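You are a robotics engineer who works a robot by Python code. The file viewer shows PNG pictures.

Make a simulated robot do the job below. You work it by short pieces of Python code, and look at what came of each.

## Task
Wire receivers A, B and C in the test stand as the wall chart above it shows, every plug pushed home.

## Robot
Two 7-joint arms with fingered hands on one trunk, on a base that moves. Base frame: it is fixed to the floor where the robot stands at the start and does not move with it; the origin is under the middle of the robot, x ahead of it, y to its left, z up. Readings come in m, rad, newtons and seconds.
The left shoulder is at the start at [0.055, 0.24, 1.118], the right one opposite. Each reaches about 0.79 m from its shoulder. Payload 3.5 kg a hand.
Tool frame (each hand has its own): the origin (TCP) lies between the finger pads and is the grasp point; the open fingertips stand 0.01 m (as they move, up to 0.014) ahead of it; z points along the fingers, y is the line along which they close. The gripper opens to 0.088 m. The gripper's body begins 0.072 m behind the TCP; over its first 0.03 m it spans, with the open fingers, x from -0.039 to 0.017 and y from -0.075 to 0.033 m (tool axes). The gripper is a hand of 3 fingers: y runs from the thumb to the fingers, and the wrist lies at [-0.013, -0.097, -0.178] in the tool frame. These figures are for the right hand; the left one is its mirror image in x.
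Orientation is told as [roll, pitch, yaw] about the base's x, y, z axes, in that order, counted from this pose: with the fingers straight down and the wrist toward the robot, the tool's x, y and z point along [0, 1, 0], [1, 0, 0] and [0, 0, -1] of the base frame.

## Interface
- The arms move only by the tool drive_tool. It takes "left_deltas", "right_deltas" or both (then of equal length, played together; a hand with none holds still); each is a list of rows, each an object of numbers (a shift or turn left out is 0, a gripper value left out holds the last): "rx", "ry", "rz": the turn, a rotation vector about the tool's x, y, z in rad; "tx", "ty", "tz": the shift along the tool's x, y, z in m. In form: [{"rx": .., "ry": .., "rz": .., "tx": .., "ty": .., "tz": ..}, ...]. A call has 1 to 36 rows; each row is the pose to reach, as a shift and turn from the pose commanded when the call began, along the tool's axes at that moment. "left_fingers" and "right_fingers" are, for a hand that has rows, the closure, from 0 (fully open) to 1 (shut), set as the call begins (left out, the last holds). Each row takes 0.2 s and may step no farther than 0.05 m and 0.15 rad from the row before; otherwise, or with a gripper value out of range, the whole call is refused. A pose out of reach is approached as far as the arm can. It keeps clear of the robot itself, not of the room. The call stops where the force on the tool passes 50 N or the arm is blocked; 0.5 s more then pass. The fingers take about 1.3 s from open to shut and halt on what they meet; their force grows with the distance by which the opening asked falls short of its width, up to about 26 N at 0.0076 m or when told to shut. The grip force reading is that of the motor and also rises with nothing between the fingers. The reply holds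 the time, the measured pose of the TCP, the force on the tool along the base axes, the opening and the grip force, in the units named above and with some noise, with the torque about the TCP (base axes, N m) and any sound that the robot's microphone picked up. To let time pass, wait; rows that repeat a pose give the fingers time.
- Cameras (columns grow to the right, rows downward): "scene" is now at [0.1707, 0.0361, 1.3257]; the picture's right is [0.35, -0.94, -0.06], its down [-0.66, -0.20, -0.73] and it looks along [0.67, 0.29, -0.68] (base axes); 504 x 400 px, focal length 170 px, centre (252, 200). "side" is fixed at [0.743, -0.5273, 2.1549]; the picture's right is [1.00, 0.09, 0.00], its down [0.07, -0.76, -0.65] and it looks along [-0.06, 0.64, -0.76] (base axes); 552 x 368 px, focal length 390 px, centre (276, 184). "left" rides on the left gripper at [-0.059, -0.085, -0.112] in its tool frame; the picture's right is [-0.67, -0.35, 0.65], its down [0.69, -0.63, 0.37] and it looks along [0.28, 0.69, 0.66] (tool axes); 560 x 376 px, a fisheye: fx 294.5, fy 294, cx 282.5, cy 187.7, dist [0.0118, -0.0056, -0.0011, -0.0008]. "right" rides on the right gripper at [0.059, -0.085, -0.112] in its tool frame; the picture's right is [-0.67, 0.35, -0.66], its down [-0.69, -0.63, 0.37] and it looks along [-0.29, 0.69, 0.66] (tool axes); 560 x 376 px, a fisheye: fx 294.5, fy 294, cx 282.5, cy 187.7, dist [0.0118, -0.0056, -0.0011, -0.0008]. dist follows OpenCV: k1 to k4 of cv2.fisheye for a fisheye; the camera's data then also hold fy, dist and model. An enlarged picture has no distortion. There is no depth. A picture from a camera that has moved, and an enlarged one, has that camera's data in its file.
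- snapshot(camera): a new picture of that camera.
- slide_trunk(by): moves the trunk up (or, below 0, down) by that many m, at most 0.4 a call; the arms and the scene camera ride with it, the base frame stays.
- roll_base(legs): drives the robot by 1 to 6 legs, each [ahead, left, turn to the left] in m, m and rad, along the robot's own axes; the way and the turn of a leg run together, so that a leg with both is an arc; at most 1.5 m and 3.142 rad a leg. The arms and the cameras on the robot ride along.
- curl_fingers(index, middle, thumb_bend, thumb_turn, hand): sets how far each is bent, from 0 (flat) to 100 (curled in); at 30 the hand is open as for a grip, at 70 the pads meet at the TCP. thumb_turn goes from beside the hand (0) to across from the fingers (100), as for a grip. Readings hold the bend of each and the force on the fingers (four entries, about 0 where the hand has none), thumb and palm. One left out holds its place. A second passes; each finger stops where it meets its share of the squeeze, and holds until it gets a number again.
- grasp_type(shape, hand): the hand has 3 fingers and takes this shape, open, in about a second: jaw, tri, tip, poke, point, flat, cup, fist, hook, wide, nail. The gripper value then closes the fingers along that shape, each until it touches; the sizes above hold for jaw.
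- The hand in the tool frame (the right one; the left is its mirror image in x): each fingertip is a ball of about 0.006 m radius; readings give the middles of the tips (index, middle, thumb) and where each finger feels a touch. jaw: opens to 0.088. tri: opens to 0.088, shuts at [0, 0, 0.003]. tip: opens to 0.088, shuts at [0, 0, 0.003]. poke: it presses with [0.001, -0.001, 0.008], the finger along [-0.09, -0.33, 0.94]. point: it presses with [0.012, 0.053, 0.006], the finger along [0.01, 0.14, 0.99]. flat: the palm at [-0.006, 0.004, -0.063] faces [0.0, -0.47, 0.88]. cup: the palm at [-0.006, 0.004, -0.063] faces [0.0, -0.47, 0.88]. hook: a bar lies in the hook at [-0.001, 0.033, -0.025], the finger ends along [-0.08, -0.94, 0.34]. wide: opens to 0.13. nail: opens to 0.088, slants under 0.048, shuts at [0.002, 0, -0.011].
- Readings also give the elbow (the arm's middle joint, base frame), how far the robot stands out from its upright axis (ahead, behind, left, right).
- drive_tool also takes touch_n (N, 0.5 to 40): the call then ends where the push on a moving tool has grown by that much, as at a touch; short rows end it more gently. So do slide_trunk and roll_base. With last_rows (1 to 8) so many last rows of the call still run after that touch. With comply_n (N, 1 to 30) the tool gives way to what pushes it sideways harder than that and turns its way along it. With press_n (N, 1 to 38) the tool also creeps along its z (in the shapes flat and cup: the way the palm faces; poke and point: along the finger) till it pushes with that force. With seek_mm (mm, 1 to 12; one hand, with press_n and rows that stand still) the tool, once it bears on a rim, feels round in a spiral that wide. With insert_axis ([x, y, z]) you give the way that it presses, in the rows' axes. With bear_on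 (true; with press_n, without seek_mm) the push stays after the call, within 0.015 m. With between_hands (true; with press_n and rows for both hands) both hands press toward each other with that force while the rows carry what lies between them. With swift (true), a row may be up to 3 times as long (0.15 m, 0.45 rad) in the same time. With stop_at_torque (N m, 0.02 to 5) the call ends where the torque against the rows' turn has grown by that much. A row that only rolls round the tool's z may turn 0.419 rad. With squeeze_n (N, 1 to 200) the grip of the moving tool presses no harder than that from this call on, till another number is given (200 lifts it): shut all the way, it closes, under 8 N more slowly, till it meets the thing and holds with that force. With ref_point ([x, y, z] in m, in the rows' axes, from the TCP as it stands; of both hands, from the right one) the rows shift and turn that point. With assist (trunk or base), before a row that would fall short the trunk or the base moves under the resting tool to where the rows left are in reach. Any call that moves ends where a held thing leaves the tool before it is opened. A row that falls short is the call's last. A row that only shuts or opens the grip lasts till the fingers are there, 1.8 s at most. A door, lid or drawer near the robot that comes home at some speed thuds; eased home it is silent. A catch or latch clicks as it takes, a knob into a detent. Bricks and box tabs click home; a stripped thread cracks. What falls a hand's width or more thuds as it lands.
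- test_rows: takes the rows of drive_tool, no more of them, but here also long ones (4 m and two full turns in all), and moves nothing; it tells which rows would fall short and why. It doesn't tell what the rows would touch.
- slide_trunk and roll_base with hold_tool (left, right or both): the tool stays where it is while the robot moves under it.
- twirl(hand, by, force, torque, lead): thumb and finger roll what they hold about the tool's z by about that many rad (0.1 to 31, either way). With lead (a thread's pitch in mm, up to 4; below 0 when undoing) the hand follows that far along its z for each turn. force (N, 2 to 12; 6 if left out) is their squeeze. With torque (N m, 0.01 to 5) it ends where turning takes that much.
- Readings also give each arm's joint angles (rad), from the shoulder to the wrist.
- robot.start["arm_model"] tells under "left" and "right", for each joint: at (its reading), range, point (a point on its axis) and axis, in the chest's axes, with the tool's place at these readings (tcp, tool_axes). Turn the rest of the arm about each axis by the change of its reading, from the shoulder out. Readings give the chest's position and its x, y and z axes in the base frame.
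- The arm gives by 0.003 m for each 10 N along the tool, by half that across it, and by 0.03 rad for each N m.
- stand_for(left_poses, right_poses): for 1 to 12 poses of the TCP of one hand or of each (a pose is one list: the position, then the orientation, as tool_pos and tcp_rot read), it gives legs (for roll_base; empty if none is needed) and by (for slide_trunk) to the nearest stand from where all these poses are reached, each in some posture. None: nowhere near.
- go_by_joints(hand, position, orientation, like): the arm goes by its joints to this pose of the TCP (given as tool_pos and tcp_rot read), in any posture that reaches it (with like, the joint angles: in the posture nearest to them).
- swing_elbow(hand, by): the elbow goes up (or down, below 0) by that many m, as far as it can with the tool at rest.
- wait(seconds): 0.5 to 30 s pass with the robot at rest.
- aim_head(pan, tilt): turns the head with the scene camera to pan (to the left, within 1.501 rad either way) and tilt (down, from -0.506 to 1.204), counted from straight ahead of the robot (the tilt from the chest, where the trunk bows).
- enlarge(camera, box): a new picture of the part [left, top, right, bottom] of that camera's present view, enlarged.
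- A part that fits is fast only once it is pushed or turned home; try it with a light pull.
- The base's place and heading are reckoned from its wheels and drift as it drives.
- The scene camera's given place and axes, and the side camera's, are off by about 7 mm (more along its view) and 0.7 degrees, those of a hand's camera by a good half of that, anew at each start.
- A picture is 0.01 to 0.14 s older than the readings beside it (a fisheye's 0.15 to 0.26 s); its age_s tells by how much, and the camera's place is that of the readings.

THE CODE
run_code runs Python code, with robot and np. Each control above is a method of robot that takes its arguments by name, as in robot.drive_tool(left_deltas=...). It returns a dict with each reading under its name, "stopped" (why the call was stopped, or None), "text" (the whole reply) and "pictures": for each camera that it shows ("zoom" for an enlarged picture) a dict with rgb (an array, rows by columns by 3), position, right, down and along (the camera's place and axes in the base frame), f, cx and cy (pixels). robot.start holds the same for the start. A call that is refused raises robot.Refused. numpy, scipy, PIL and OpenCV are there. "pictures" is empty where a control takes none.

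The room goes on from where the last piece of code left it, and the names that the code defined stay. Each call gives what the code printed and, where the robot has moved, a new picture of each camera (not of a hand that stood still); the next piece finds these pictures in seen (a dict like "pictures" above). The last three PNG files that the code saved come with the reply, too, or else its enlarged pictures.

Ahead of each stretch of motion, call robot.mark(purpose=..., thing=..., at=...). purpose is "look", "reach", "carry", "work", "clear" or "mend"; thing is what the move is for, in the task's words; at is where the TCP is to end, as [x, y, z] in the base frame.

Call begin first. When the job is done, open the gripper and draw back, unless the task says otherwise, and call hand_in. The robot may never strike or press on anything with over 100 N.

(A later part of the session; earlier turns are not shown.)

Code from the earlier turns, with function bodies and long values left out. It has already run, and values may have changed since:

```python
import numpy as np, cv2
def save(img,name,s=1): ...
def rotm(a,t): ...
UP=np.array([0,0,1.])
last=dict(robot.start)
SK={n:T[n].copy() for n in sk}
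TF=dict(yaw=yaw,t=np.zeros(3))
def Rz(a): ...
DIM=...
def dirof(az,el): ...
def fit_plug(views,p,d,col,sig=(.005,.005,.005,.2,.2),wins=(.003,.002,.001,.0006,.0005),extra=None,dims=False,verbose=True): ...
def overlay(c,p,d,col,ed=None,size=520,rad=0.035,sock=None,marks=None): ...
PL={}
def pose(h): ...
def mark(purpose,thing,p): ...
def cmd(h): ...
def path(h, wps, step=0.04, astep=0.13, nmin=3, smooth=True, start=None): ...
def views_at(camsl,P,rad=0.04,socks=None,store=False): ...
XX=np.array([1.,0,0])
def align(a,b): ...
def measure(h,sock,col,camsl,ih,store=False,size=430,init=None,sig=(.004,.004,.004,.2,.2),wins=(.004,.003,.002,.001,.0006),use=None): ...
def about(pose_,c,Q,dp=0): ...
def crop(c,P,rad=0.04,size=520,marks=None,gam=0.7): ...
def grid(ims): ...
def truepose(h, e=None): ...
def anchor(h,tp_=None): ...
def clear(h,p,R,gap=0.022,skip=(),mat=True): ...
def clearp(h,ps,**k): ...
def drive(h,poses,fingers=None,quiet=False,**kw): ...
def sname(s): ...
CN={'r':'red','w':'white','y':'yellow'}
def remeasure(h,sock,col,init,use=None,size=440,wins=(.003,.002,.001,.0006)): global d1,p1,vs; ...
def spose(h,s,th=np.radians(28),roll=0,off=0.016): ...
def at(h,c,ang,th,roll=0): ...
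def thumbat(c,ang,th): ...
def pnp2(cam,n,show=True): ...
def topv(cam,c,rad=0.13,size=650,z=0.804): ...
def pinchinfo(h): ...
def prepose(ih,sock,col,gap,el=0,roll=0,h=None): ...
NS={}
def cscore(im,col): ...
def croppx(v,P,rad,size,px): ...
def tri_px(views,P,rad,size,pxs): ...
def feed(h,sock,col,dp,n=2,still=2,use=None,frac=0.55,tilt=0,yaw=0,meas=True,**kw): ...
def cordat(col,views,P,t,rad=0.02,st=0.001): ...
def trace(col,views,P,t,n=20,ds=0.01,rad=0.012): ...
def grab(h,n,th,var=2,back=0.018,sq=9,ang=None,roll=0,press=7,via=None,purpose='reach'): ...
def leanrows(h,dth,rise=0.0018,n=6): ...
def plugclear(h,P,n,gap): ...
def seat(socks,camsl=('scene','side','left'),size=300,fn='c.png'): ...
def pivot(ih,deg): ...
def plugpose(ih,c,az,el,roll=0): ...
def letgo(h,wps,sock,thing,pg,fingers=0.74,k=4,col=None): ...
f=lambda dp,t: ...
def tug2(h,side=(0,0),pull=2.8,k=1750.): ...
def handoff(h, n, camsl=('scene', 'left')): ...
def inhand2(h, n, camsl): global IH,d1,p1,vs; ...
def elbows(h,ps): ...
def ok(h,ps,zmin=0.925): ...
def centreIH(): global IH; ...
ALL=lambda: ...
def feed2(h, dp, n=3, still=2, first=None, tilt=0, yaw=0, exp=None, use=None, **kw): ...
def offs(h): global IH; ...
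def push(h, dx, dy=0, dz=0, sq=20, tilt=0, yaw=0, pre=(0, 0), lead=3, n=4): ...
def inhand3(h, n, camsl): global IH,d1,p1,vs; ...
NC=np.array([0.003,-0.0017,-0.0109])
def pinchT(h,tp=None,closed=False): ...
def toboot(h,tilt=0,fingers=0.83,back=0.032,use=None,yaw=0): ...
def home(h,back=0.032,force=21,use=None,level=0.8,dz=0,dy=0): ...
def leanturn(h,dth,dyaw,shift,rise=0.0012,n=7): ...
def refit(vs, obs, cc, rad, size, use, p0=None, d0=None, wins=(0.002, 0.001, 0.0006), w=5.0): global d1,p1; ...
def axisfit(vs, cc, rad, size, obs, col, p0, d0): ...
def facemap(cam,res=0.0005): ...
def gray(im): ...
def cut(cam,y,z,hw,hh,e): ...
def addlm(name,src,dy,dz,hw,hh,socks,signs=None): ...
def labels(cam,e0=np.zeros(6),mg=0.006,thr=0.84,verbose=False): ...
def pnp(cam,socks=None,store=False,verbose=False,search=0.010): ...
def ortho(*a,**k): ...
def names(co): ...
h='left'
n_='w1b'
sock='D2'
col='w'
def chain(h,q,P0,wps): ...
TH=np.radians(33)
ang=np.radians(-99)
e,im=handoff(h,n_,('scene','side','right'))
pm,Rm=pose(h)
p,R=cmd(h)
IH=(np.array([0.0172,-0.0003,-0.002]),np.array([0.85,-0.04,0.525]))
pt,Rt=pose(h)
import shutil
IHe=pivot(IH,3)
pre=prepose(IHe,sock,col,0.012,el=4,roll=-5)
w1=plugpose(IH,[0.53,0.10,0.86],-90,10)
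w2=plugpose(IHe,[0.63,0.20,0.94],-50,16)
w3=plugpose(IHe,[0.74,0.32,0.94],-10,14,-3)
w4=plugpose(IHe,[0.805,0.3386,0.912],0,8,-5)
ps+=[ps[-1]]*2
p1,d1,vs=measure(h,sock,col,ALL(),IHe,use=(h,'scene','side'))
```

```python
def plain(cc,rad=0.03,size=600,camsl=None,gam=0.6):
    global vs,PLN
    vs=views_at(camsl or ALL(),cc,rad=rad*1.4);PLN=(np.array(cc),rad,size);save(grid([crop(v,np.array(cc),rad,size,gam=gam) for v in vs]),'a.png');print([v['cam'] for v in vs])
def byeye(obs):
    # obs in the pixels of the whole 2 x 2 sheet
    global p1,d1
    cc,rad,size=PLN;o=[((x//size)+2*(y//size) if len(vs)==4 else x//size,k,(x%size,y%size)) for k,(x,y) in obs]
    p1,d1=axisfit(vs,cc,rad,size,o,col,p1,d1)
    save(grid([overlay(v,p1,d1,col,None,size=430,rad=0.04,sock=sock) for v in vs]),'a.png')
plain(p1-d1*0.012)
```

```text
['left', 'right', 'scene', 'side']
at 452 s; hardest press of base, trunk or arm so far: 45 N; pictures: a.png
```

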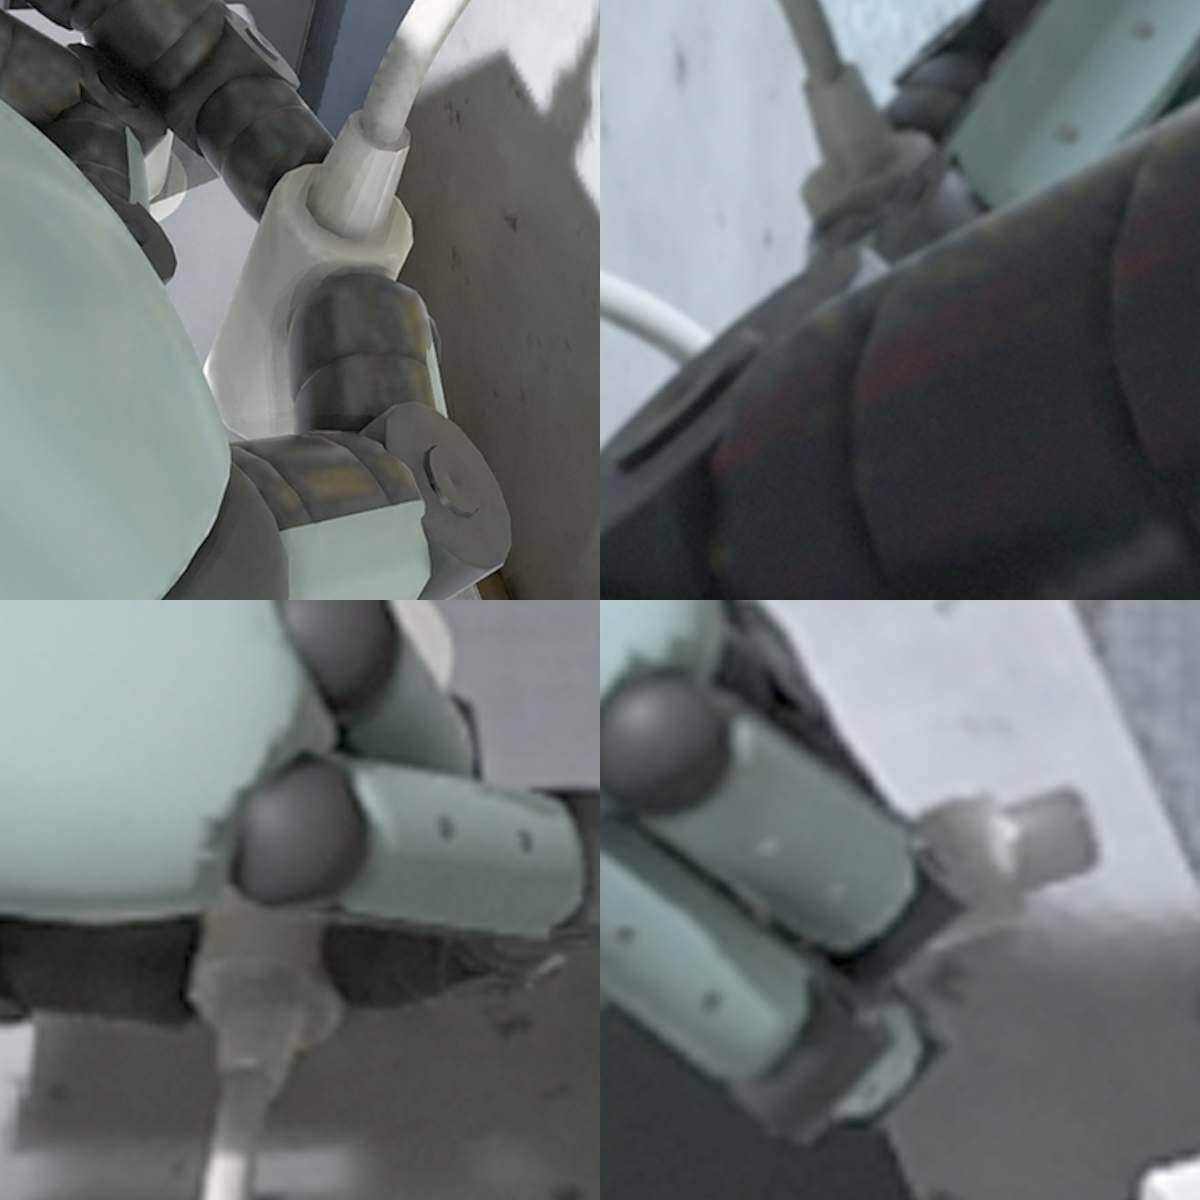

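```python
byeye([('boot',(381,132)),('rear',(348,212)),('boot',(832,82)),('rear',(868,168)),('boot',(243,1082)),('rear',(265,1005)),('tip',(1082,828)),('sh',(1003,853))]);offs(h)
```

```text
[0.8471 0.3396 0.8983] [-0.2781  7.678 ] 0.009984785274313632 res [-0.   0.1 -0.3 -0.1 -0.4 -0.3 -0.7  0.   0.1 -0.4 -0.4 -0.4 -0.1  0.
  0.  -0.   0.1] tip-socket [-16.    0.9  -1.9]
pinch 20.7 mm behind shoulder; axis-pinch [ 0.4  0.8 -0.9] theta 26.6 yaw -0.3
axis-pinch (table) [-0.1 -0.8  1. ] pinch-socket [-45.3   1.8  -6.9]
at 452 s; hardest press of base, trunk or arm so far: 45 N; pictures: a.png
```

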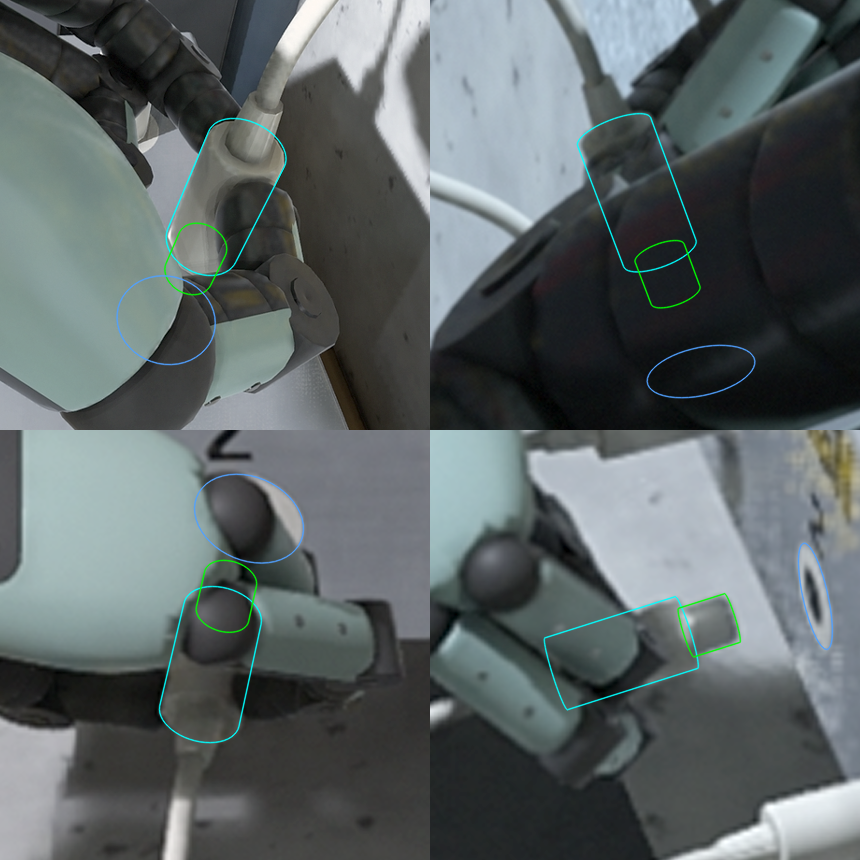

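```python
def show(camsl=None,size=440):
    global vs
    vs=views_at(camsl or ALL(),p1-0.004*d1,rad=0.045);save(grid([overlay(v,p1,d1,col,None,size=size,rad=0.04,sock=sock) for v in vs]),'a.png')
    print('tip-socket mm',np.round((p1+d1*DIM[col]['Lp']-SK[sock])*1000,1),'az %.1f el %.1f'%(np.degrees(np.arctan2(d1[1],d1[0])),np.degrees(np.arcsin(d1[2]))))
def predict(h,camsl=None):
    global p1,d1
    pt,Rt=truepose(h);p1,d1=pt+Rt@IH[0],Rt@IH[1];show(camsl)
def enter2(h,depth=0.0012,el=0.0,off=(0,0,0)):
    P=cmd(h);Lp=DIM[col]['Lp'];tip=p1+d1*Lp;Q=align(d1,dirof(0,np.radians(el)));gap=min(0.003,SK[sock][0]-tip[0])
    a=about(P,tip,Q,SK[sock]-XX*gap-tip+np.array(off));n=max(2,int(np.ceil((gap+depth)/0.0016)))
    ps=path(h,[a],nmin=2,astep=0.06)+[(a[0]+XX*(gap+depth)*(i+1)/n,a[1]) for i in range(n)];ps+=[ps[-1]]*2
    clearp(h,[(a[0]+XX*(gap+0.006),a[1])],gap=0.01)
    mark('work',CN[col]+' lead plug into '+sname(sock),a[0]+XX*(gap+Lp-0.011))
    r=drive(h,ps);print(last[h+'_fingertips'],last.get(h+'_touch'));predict(h)
enter2(h,el=1.5,off=(0,0,0.0001))
```

```text
clearance 9.0 mm midPIP-dish row 0/1
t 454.6 left p [0.8524 0.3345 0.8914] F [-2.9 -0.9 -0.7] w 0.0086 g 14.3 ff [13.1, 0.1, 0.0, 0.0, 12.3, 0.1] q [ 1.69  1.15 -1.46  1.39 -1.05  0.78  1.49] stop: None
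  >> hardest press of base, trunk or arm so far: 45 N | stops so far: 1
[[-0.0029, 0.0095, -0.0104], [0.007, -0.0019, -0.0503], [-0.0023, -0.0117, -0.0119]] [[-0.0009, 0.0057, -0.0088], None, [-0.0006, -0.0084, -0.0098]]
tip-socket mm [ 2.6 -1.4  0.6] az 0.1 el 1.7
at 455 s; hardest press of base, trunk or arm so far: 45 N; pictures: scene, left, side, a.png
```

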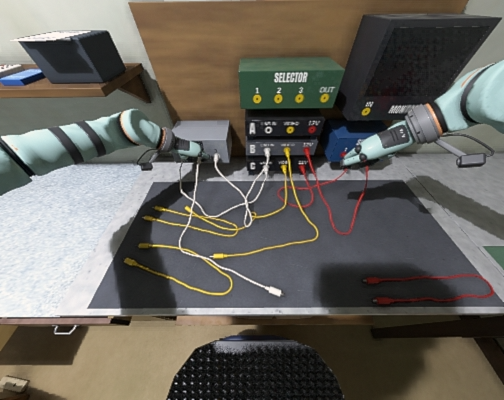

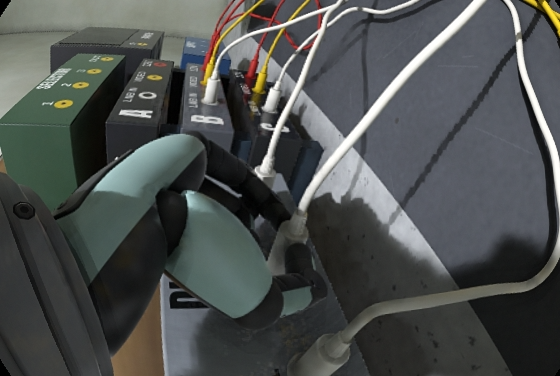

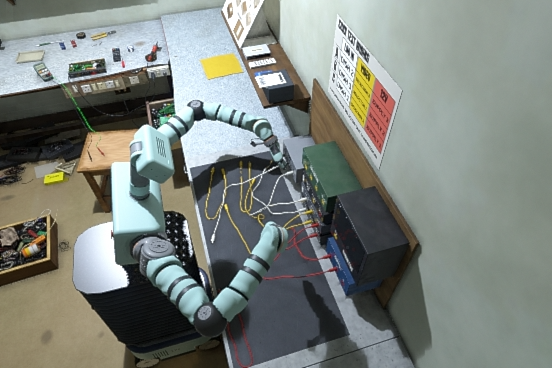

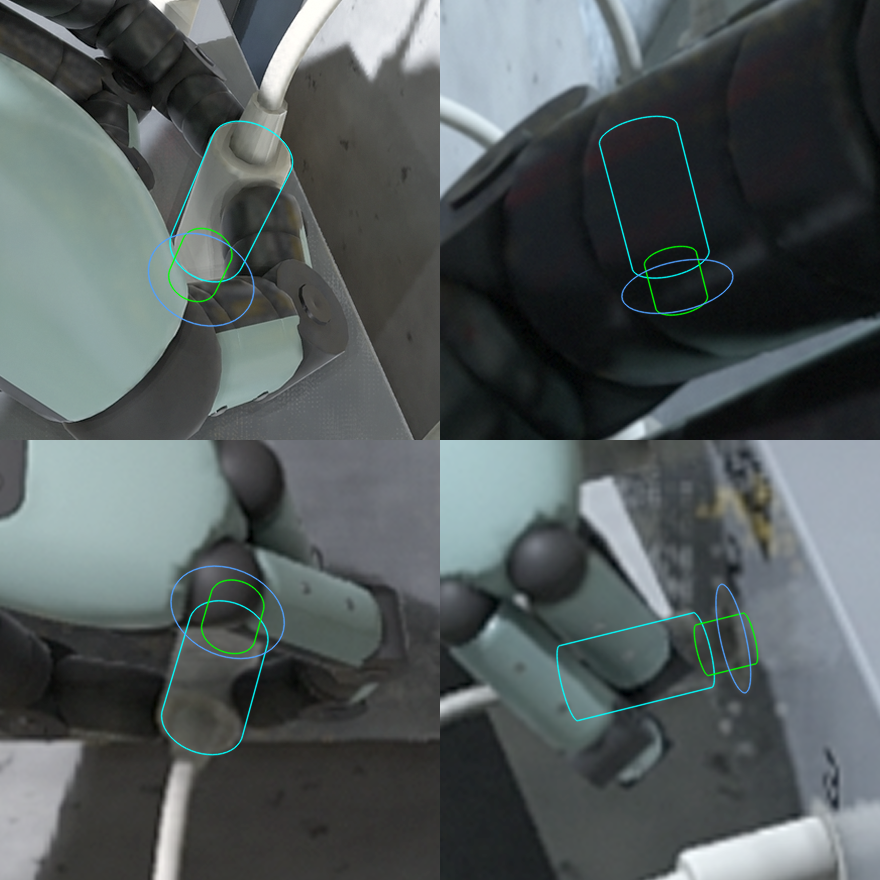

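```python
plain(SK[sock]-XX*0.018,camsl=('left','scene','side'))
```

```text
['left', 'scene', 'side']
at 455 s; hardest press of base, trunk or arm so far: 45 N; pictures: a.png
```

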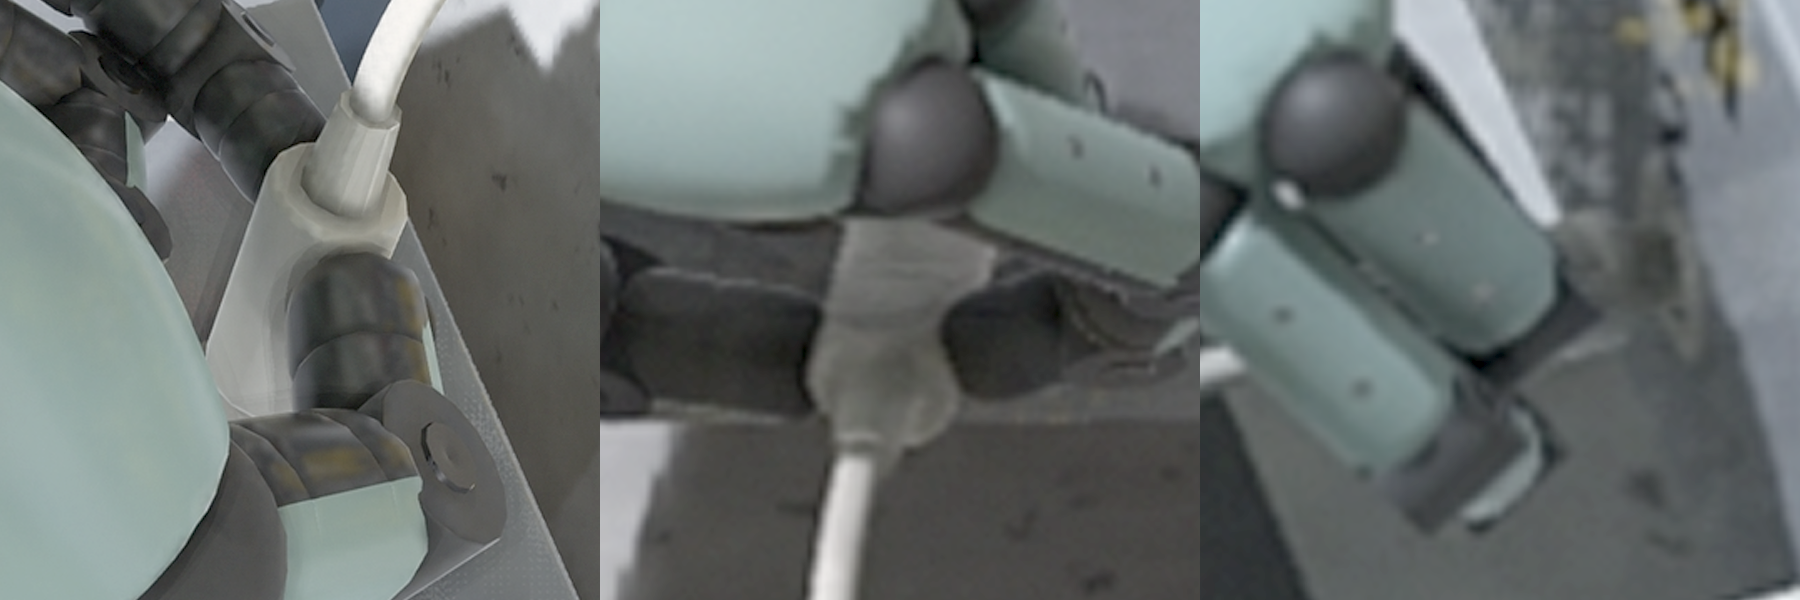

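```python
byeye([('boot',(372,110)),('rear',(341,188)),('ax',(275,345)),('boot',(858,455)),('rear',(882,380)),('ax',(917,250)),('sh',(1585,288))]);offs(h);print(NS)
```

```text
[0.8639 0.3382 0.9014] [ 0.7329 -1.1871] 0.009723423254126897 res [-0.4 -0.2 -0.2 -0.3 -0.2 -0.1 -0.1 -0.6  1.3  0.3  1.1 -0.6 -0. ] tip-socket [ 0.9 -0.4 -0.1]
pinch 19.3 mm behind shoulder; axis-pinch [ 0.7  0.5 -1.2] theta 29.4 yaw -1.3
axis-pinch (table) [ 0.  -0.4  1.4] pinch-socket [-27.5  -0.4  -1. ]
{'right': 5, 'left': 24, 'scene': 24, 'side': 13}
at 455 s; hardest press of base, trunk or arm so far: 45 N; pictures: a.png
```

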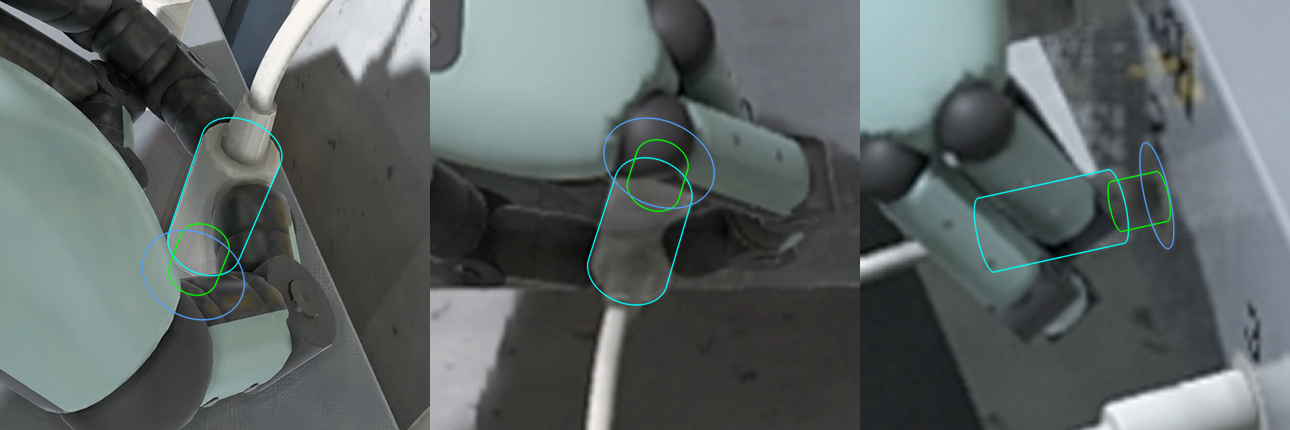

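```python
def feed3(h,dp,n=3,tilt=0,yaw=0,**kw):
    p,R=cmd(h);dp=np.array(dp,float);c=p+R@np.array(last[h+'_fingertips'])[[0,2]].mean(0)
    f=lambda s: about((p,R),c,rotm(UP,np.radians(yaw)*s)@rotm(np.array([0,1.,0]),-np.radians(tilt)*s),dp*s)
    ps=[f((i+1)/n) for i in range(n)]+[f(1)]*2;print('clear',clear(h,*ps[-1],gap=0.009,skip=(sock,)))
    r=drive(h,ps,**kw);print(last[h+'_fingertips'],last.get(h+'_touch'));return r
def handfit(h,p0=None,d0=None,camsl=None):
    # the hand camera's own outline fit, with the pin's tip taken to lie on the socket's axis
    global p1,d1,vs
    if p0 is None: pt,Rt=truepose(h);p0=pt+Rt@IH[0];p0[1:]=SK[sock][1:];d0=XX
    v=views_at([h],p0-0.008*XX,0.04);ex=lambda p,d: (p+d*(SK[sock][0]+0.002-p[0])/d[0]-SK[sock])[1:]/0.0003
    p1,d1,ed=fit_plug(v,p0,d0,col,sig=(.003,.002,.002,.1,.1),wins=(.002,.001,.0006),extra=ex);show(camsl)
r=feed3(h,[0.006,0.0007,-0.0004]);handfit(h,camsl=('left','scene','side'));offs(h)
```

```text
clear (np.float64(0.007781266873464483), 'midPIP', 'dish')
t 455.9 left p [0.8579 0.3352 0.8912] F [-11.   -2.1  -0.9] w 0.0095 g 14.2 ff [14.8, 0.0, 0.0, 0.0, 13.7, 0.0] q [ 1.69  1.13 -1.45  1.35 -1.04  0.81  1.46] stop: None
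  >> hardest press of base, trunk or arm so far: 45 N | stops so far: 1
[[-0.0029, 0.0095, -0.0104], [0.007, -0.0019, -0.0503], [-0.0034, -0.0116, -0.0118]] [[-0.0014, 0.0058, -0.0096], None, [-0.0021, -0.0085, -0.011]]
fit p [0.867  0.3385 0.9015] az 0.6 el -0.9 n [36] sd mm [0.71 0.33 0.2 ] deg [1.8 1.2] 
tip-socket mm [ 4. -0.  0.] az 0.6 el -0.9
pinch 18.9 mm behind shoulder; axis-pinch [ 1.   0.2 -1.8] theta 29.0 yaw -1.3
axis-pinch (table) [0.  0.  2.1] pinch-socket [-24.   -0.3  -1.6]
at 456 s; hardest press of base, trunk or arm so far: 45 N; pictures: scene, left, side, a.png
```

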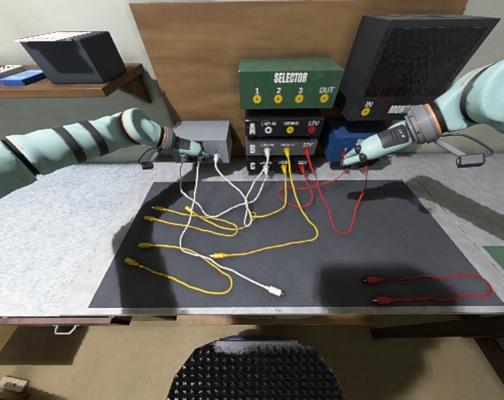

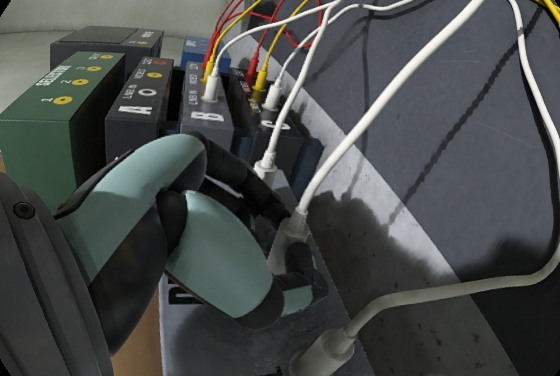

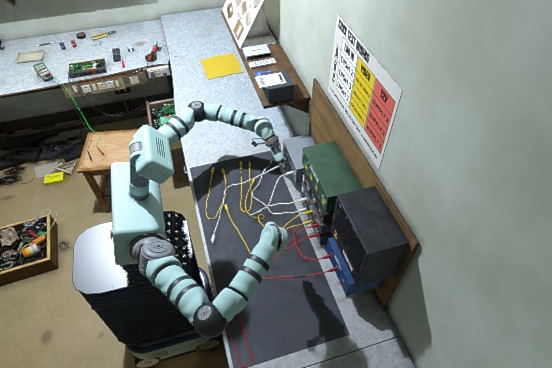

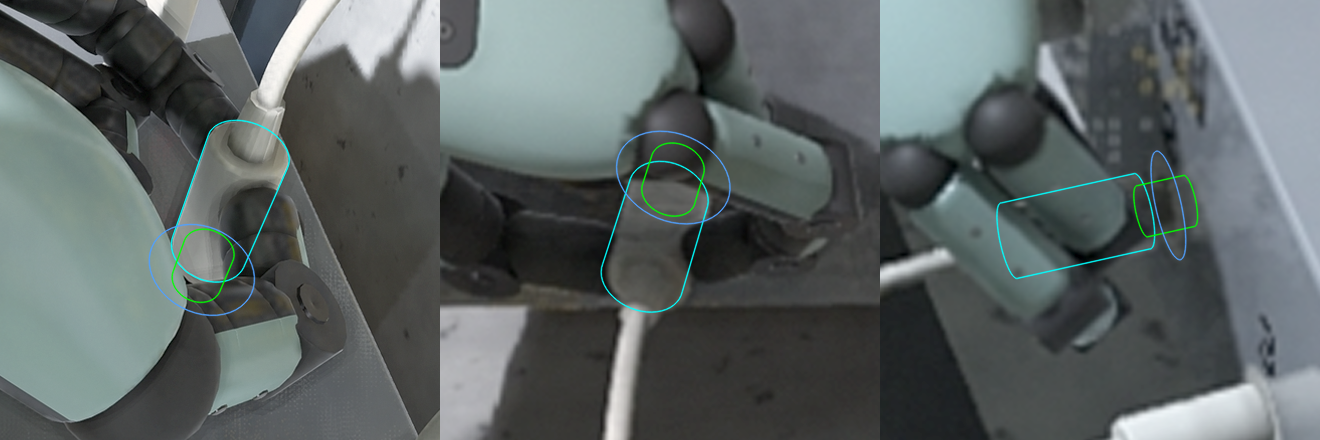

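```python
def toboot(h,tilt=0,fingers=0.83,back=0.032,yaw=0,relax=0.0005,dz=0):
    global p1,d1
    F=Rz(TF['yaw']).T@np.array(last[h+'_contact_force'])+[0,0,0.3];p1=p1-XX*relax
    c=pinchT(h,closed=True)-F/np.array([2100,2500,2500]);d=d1+0.25*(XX-d1);d/=np.linalg.norm(d);dp=(p1-back*d)-c+[0,0,dz];print('move',np.round(dp*1000,1))
    p,R=cmd(h);cc=p+R@(NC*[1 if h=='right' else -1,1,1]);u=np.array([F[0]/2100*0.8,0,0])
    f=lambda s: about((p,R),cc,rotm(UP,np.radians(yaw)*s)@rotm(np.array([0,1.,0]),-np.radians(tilt)*s),u+(dp-u)*s)
    ps=[f(s) for s in(0,0.15,0.5,0.85,1,1,1)];clearp(h,ps,gap=0.017,skip=(sock,))
    r=drive(h,ps,fingers=fingers,squeeze_n=8);d1=d
toboot(h,fingers=0.805,relax=0.0008,dz=-0.001)
remeasure(h,sock,col,(p1,d1),(h,'scene','side'));print('shut tips would be off by',np.round((pinchT(h,closed=True)-(p1-0.032*d1))*1000,1))
```

```text
move [-19.3  -1.5   1.1]
clearance 8.3 mm thIP-D1 row 0/7
t 457.9 left p [0.8422 0.3362 0.8924] F [-0.1 -0.3  0.6] w 0.0172 g 0.0 ff [0.1, 0.0, 0.0, 0.0, 0.0, 0.1] q [ 1.69  1.19 -1.46  1.46 -1.06  0.76  1.53] stop: None
  >> hardest press of base, trunk or arm so far: 45 N | stops so far: 1
fit p [0.8671 0.3385 0.9031] az 3.0 el 4.8 n [10, 36, 30] sd mm [0.17 0.2  0.3 ] deg [0.9 1.5] 
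tip-socket mm [4.  0.3 2.5] shoulder [-4.9 -0.1  1.7] in hand [ 0.0271 -0.0014  0.0021] [ 0.9197 -0.0512  0.3893]
shut tips would be off by [-3.2  2.8  0.1]
at 458 s; hardest press of base, trunk or arm so far: 45 N; pictures: scene, left, side, a.png
```

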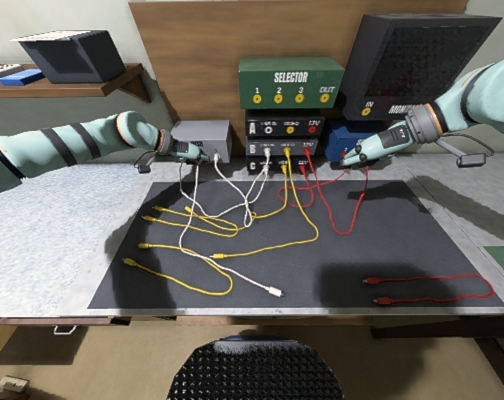

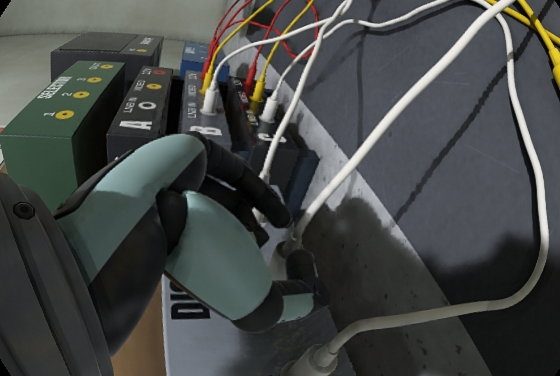

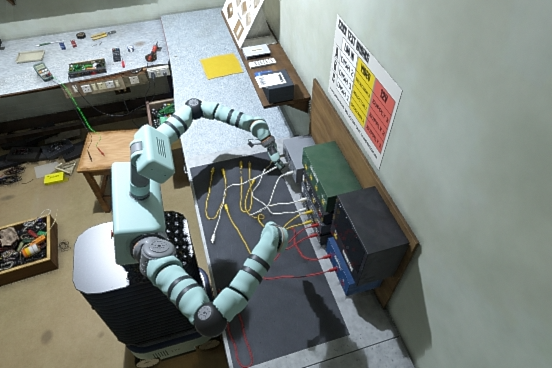

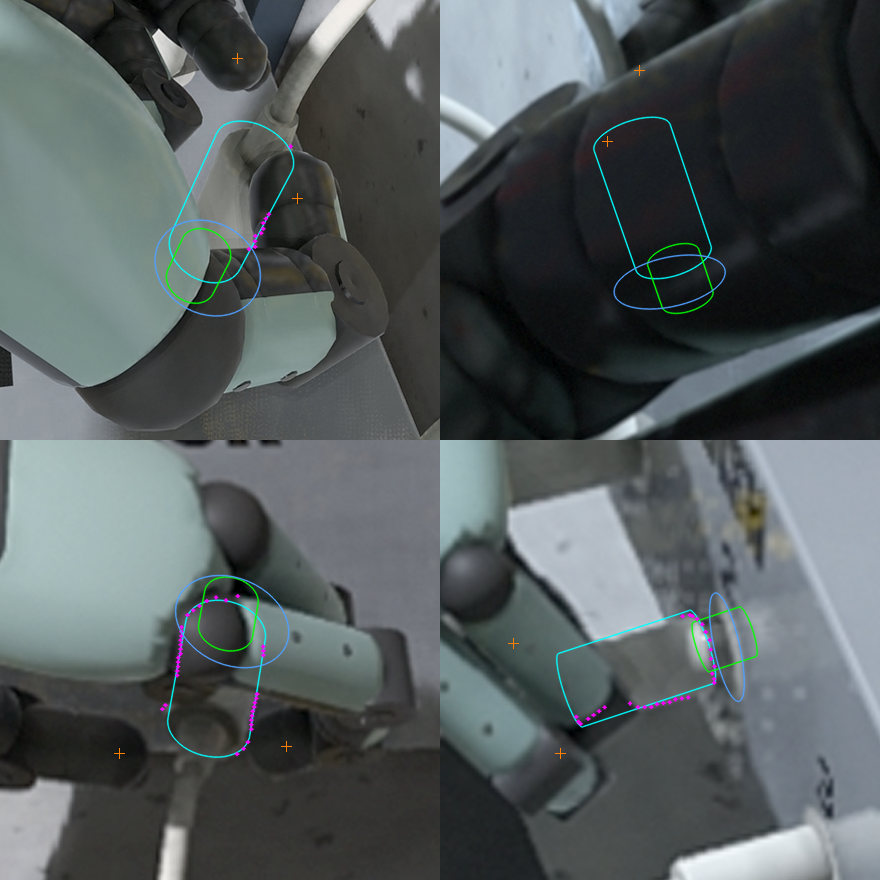

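```python
plain(SK[sock]-XX*0.022,camsl=('left','scene','side'))
```

```text
['left', 'scene', 'side']
at 458 s; hardest press of base, trunk or arm so far: 45 N; pictures: a.png
```

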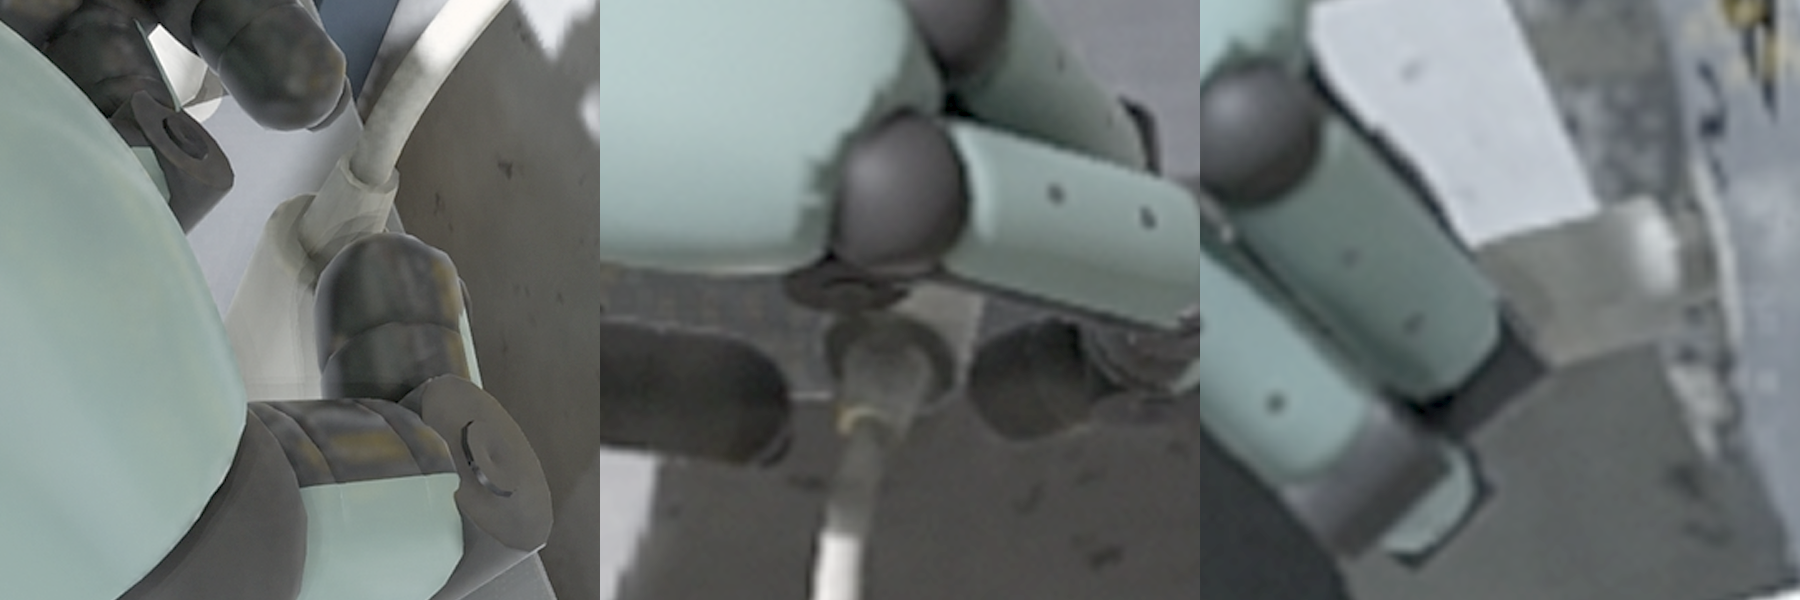

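```python
byeye([('boot',(368,175)),('rear',(335,245)),('boot',(866,430)),('rear',(890,362)),('sh',(1657,268)),('ax',(1520,308))]);print('shut tips would be off by',np.round((pinchT(h,closed=True)-(p1-0.032*d1))*1000,1))
```

```text
[0.867  0.3386 0.9005] [-0.0382  1.0624] 0.009840713450870042 res [ 0.1 -0.2  0.1 -0.2  0.2 -0.2 -0.3  0.2  0.4  0.2 -0.5  0. ] tip-socket [ 4.  -0.1 -0.6]
shut tips would be off by [-2.9  1.   0.6]
at 458 s; hardest press of base, trunk or arm so far: 45 N; pictures: a.png
```

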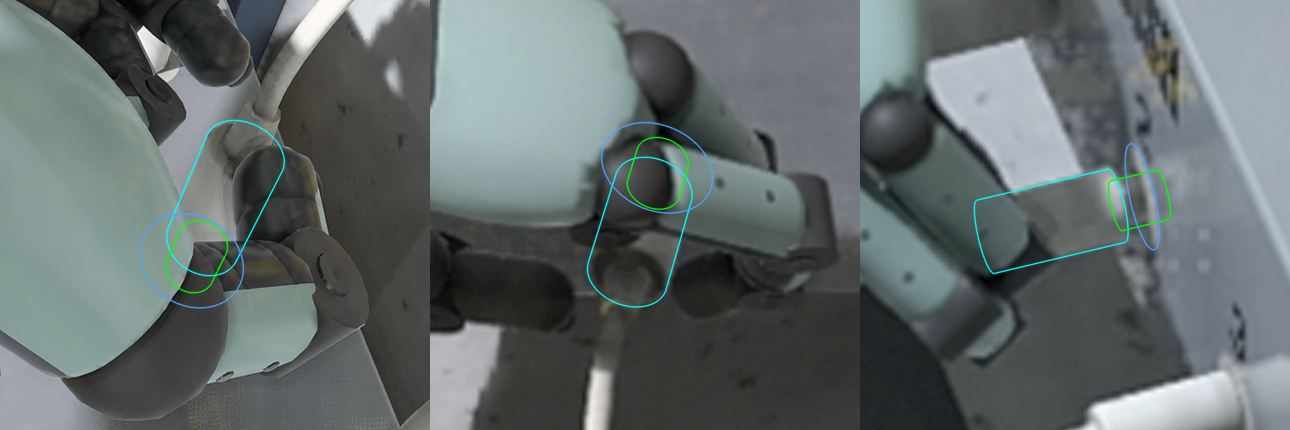

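```python
def home(h,back=0.032,force=21,level=0.8,dz=0,dy=0,drift=(0,0)):
    global p1,d1
    c=pinchT(h,closed=True);dp=(p1-back*d1)-c+[0,dy,dz];p,R=cmd(h);dx=(SK[sock][0]-p1[0])+0.002+force/2100
    lv=np.array([0,d1[1],d1[2]])*back*level;print('centre',np.round(dp*1000,1),'push %.1f'%(dx*1000),'level',np.round(lv*1000,1))
    r=drive(h,[(p+dp,R)]*4,fingers=1.0,squeeze_n=8);t=np.array(last[h+'_fingertips']);ff=last[h+'_finger forces'];print(t[[0,2]],last.get(h+'_touch'))
    if not(0.0115<np.linalg.norm(t[0]-t[2])<0.0195 and min(ff[0],ff[4])>1.5): print('boot pinch doubtful');show();return r
    n=6;ps=[(p+dp+lv*min(1,(i+1)/3)+np.array([dx,*drift])*(i+1)/n,R) for i in range(n)];ps+=[ps[-1]];clearp(h,ps,gap=0.006,skip=(sock,))
    r=drive(h,ps);print(last[h+'_fingertips'],last.get(h+'_touch'))
    p1,d1=SK[sock]-XX*(0.0003 if 'snap' in r['text'] else 0.0035),XX;show();return r
r=home(h,force=17,dz=-0.0004,drift=(0.0008,0))
```

```text
centre [ 2.9 -1.  -1. ] push 15.1 level [ 0.  -0.   0.5]
t 459.2 left p [0.8444 0.3326 0.8908] F [-0.3  0.9  0.5] w 0.0051 g 3.2 ff [1.4, 0.1, 0.0, 0.0, 2.2, 0.0] q [ 1.69  1.18 -1.46  1.44 -1.06  0.76  1.53] stop: None
  >> hardest press of base, trunk or arm so far: 45 N | stops so far: 1
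[[-0.0031  0.0049 -0.0111]
 [-0.0025 -0.0126 -0.0123]] [[-0.0009, 0.0002, -0.009], None, [-0.001, -0.0084, -0.0087]]
boot pinch doubtful
tip-socket mm [ 4.  -0.1 -0.6] az -0.0 el 1.1
at 459 s; hardest press of base, trunk or arm so far: 45 N; pictures: scene, left, side, a.png
```

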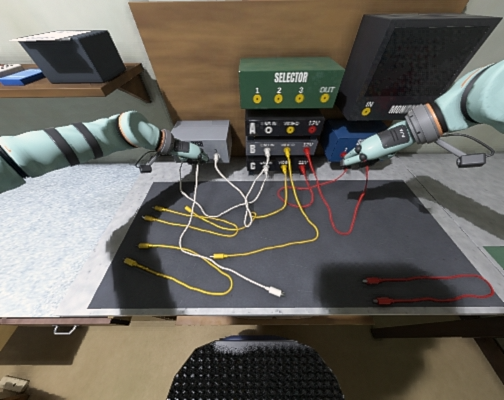

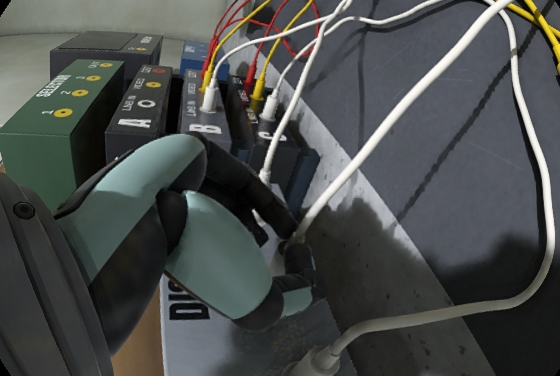

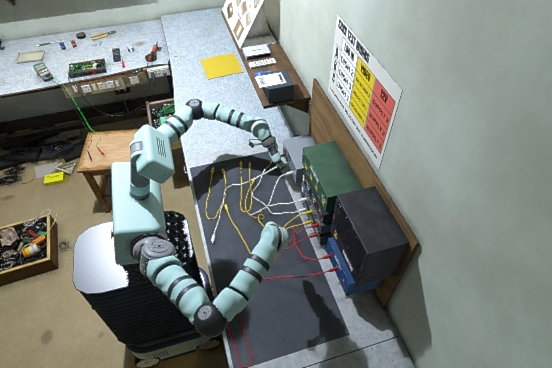

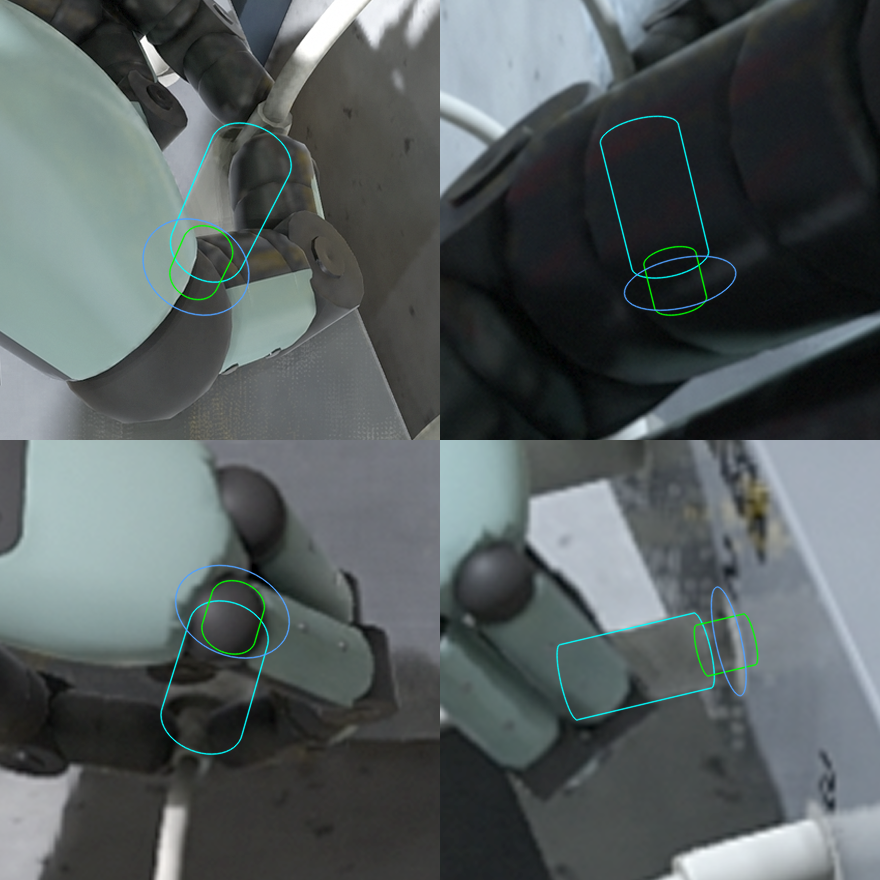

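```python
import time, inspect
p,R=cmd(h)
mark('work','white lead plug in DISH 2',p+[0.015,0.0008,0.0005])
r=feed3(h,[0.015,0.0008,0.0005],n=6,fingers=1.0,squeeze_n=9)
p1,d1=SK[sock]-XX*0.0003,XX
show()
```

```text
clear (np.float64(0.009197992973178588), 'midPIP', 'dish')
t 460.9 left p [0.8506 0.3329 0.8938] F [-20.    0.2   0.6] w 0.0038 g 8.9 ff [16.7, 0.0, 0.0, 0.1, 15.6, 0.1] q [ 1.69  1.14 -1.45  1.37 -1.05  0.8   1.49] stop: None
  >> heard: snap | hardest press of base, trunk or arm so far: 45 N | stops so far: 1
[[-0.0064, 0.0041, -0.0112], [0.0077, -0.0017, -0.0494], [-0.0049, -0.0104, -0.0123]] [[-0.0025, -0.0003, -0.0071], None, [-0.0032, -0.0076, -0.0084]]
tip-socket mm [8.7 0.  0. ] az 0.0 el 0.0
at 461 s; hardest press of base, trunk or arm so far: 45 N; pictures: scene, left, side, a.png
```

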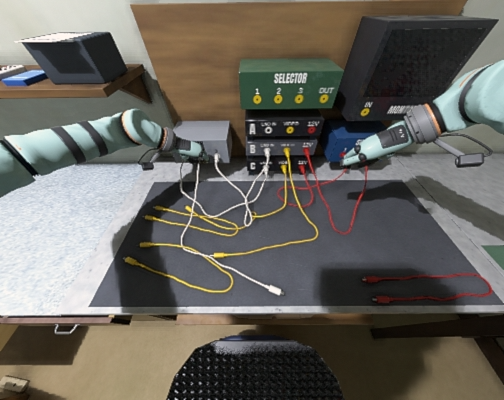

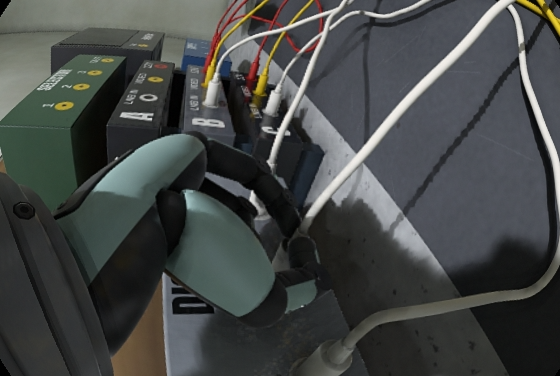

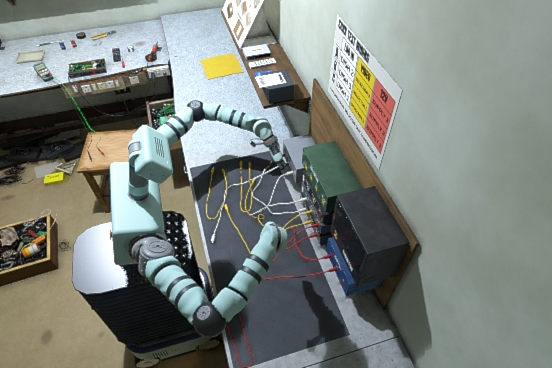

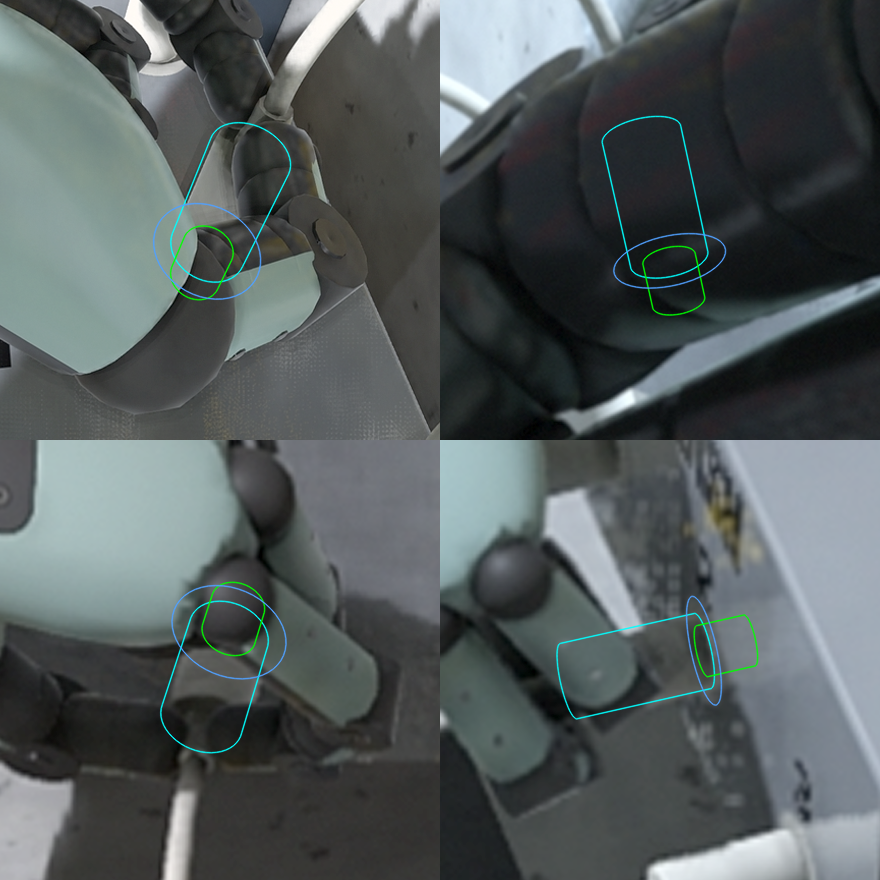

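```python
F=tug2(h,(0,-0.0002),pull=2.5,k=2500.);print(F)
print(last[h+'_fingertips'])
show()
```

```text
t 462.4 left p [0.8486 0.3335 0.8911] F [-3.4 -0.   0. ] w 0.002 g 6.3 ff [6.8, 0.0, 0.0, 0.0, 7.4, 0.0] q [ 1.69  1.16 -1.46  1.41 -1.05  0.78  1.51] stop: None
  >> hardest press of base, trunk or arm so far: 45 N | stops so far: 1
[-3.4013 -0.0375  0.    ]
[[-0.0025, 0.0031, -0.0105], [0.0063, -0.0019, -0.048], [-0.0035, -0.0106, -0.012]]
tip-socket mm [8.7 0.  0. ] az 0.0 el 0.0
at 462 s; hardest press of base, trunk or arm so far: 45 N; pictures: scene, side, a.png
```

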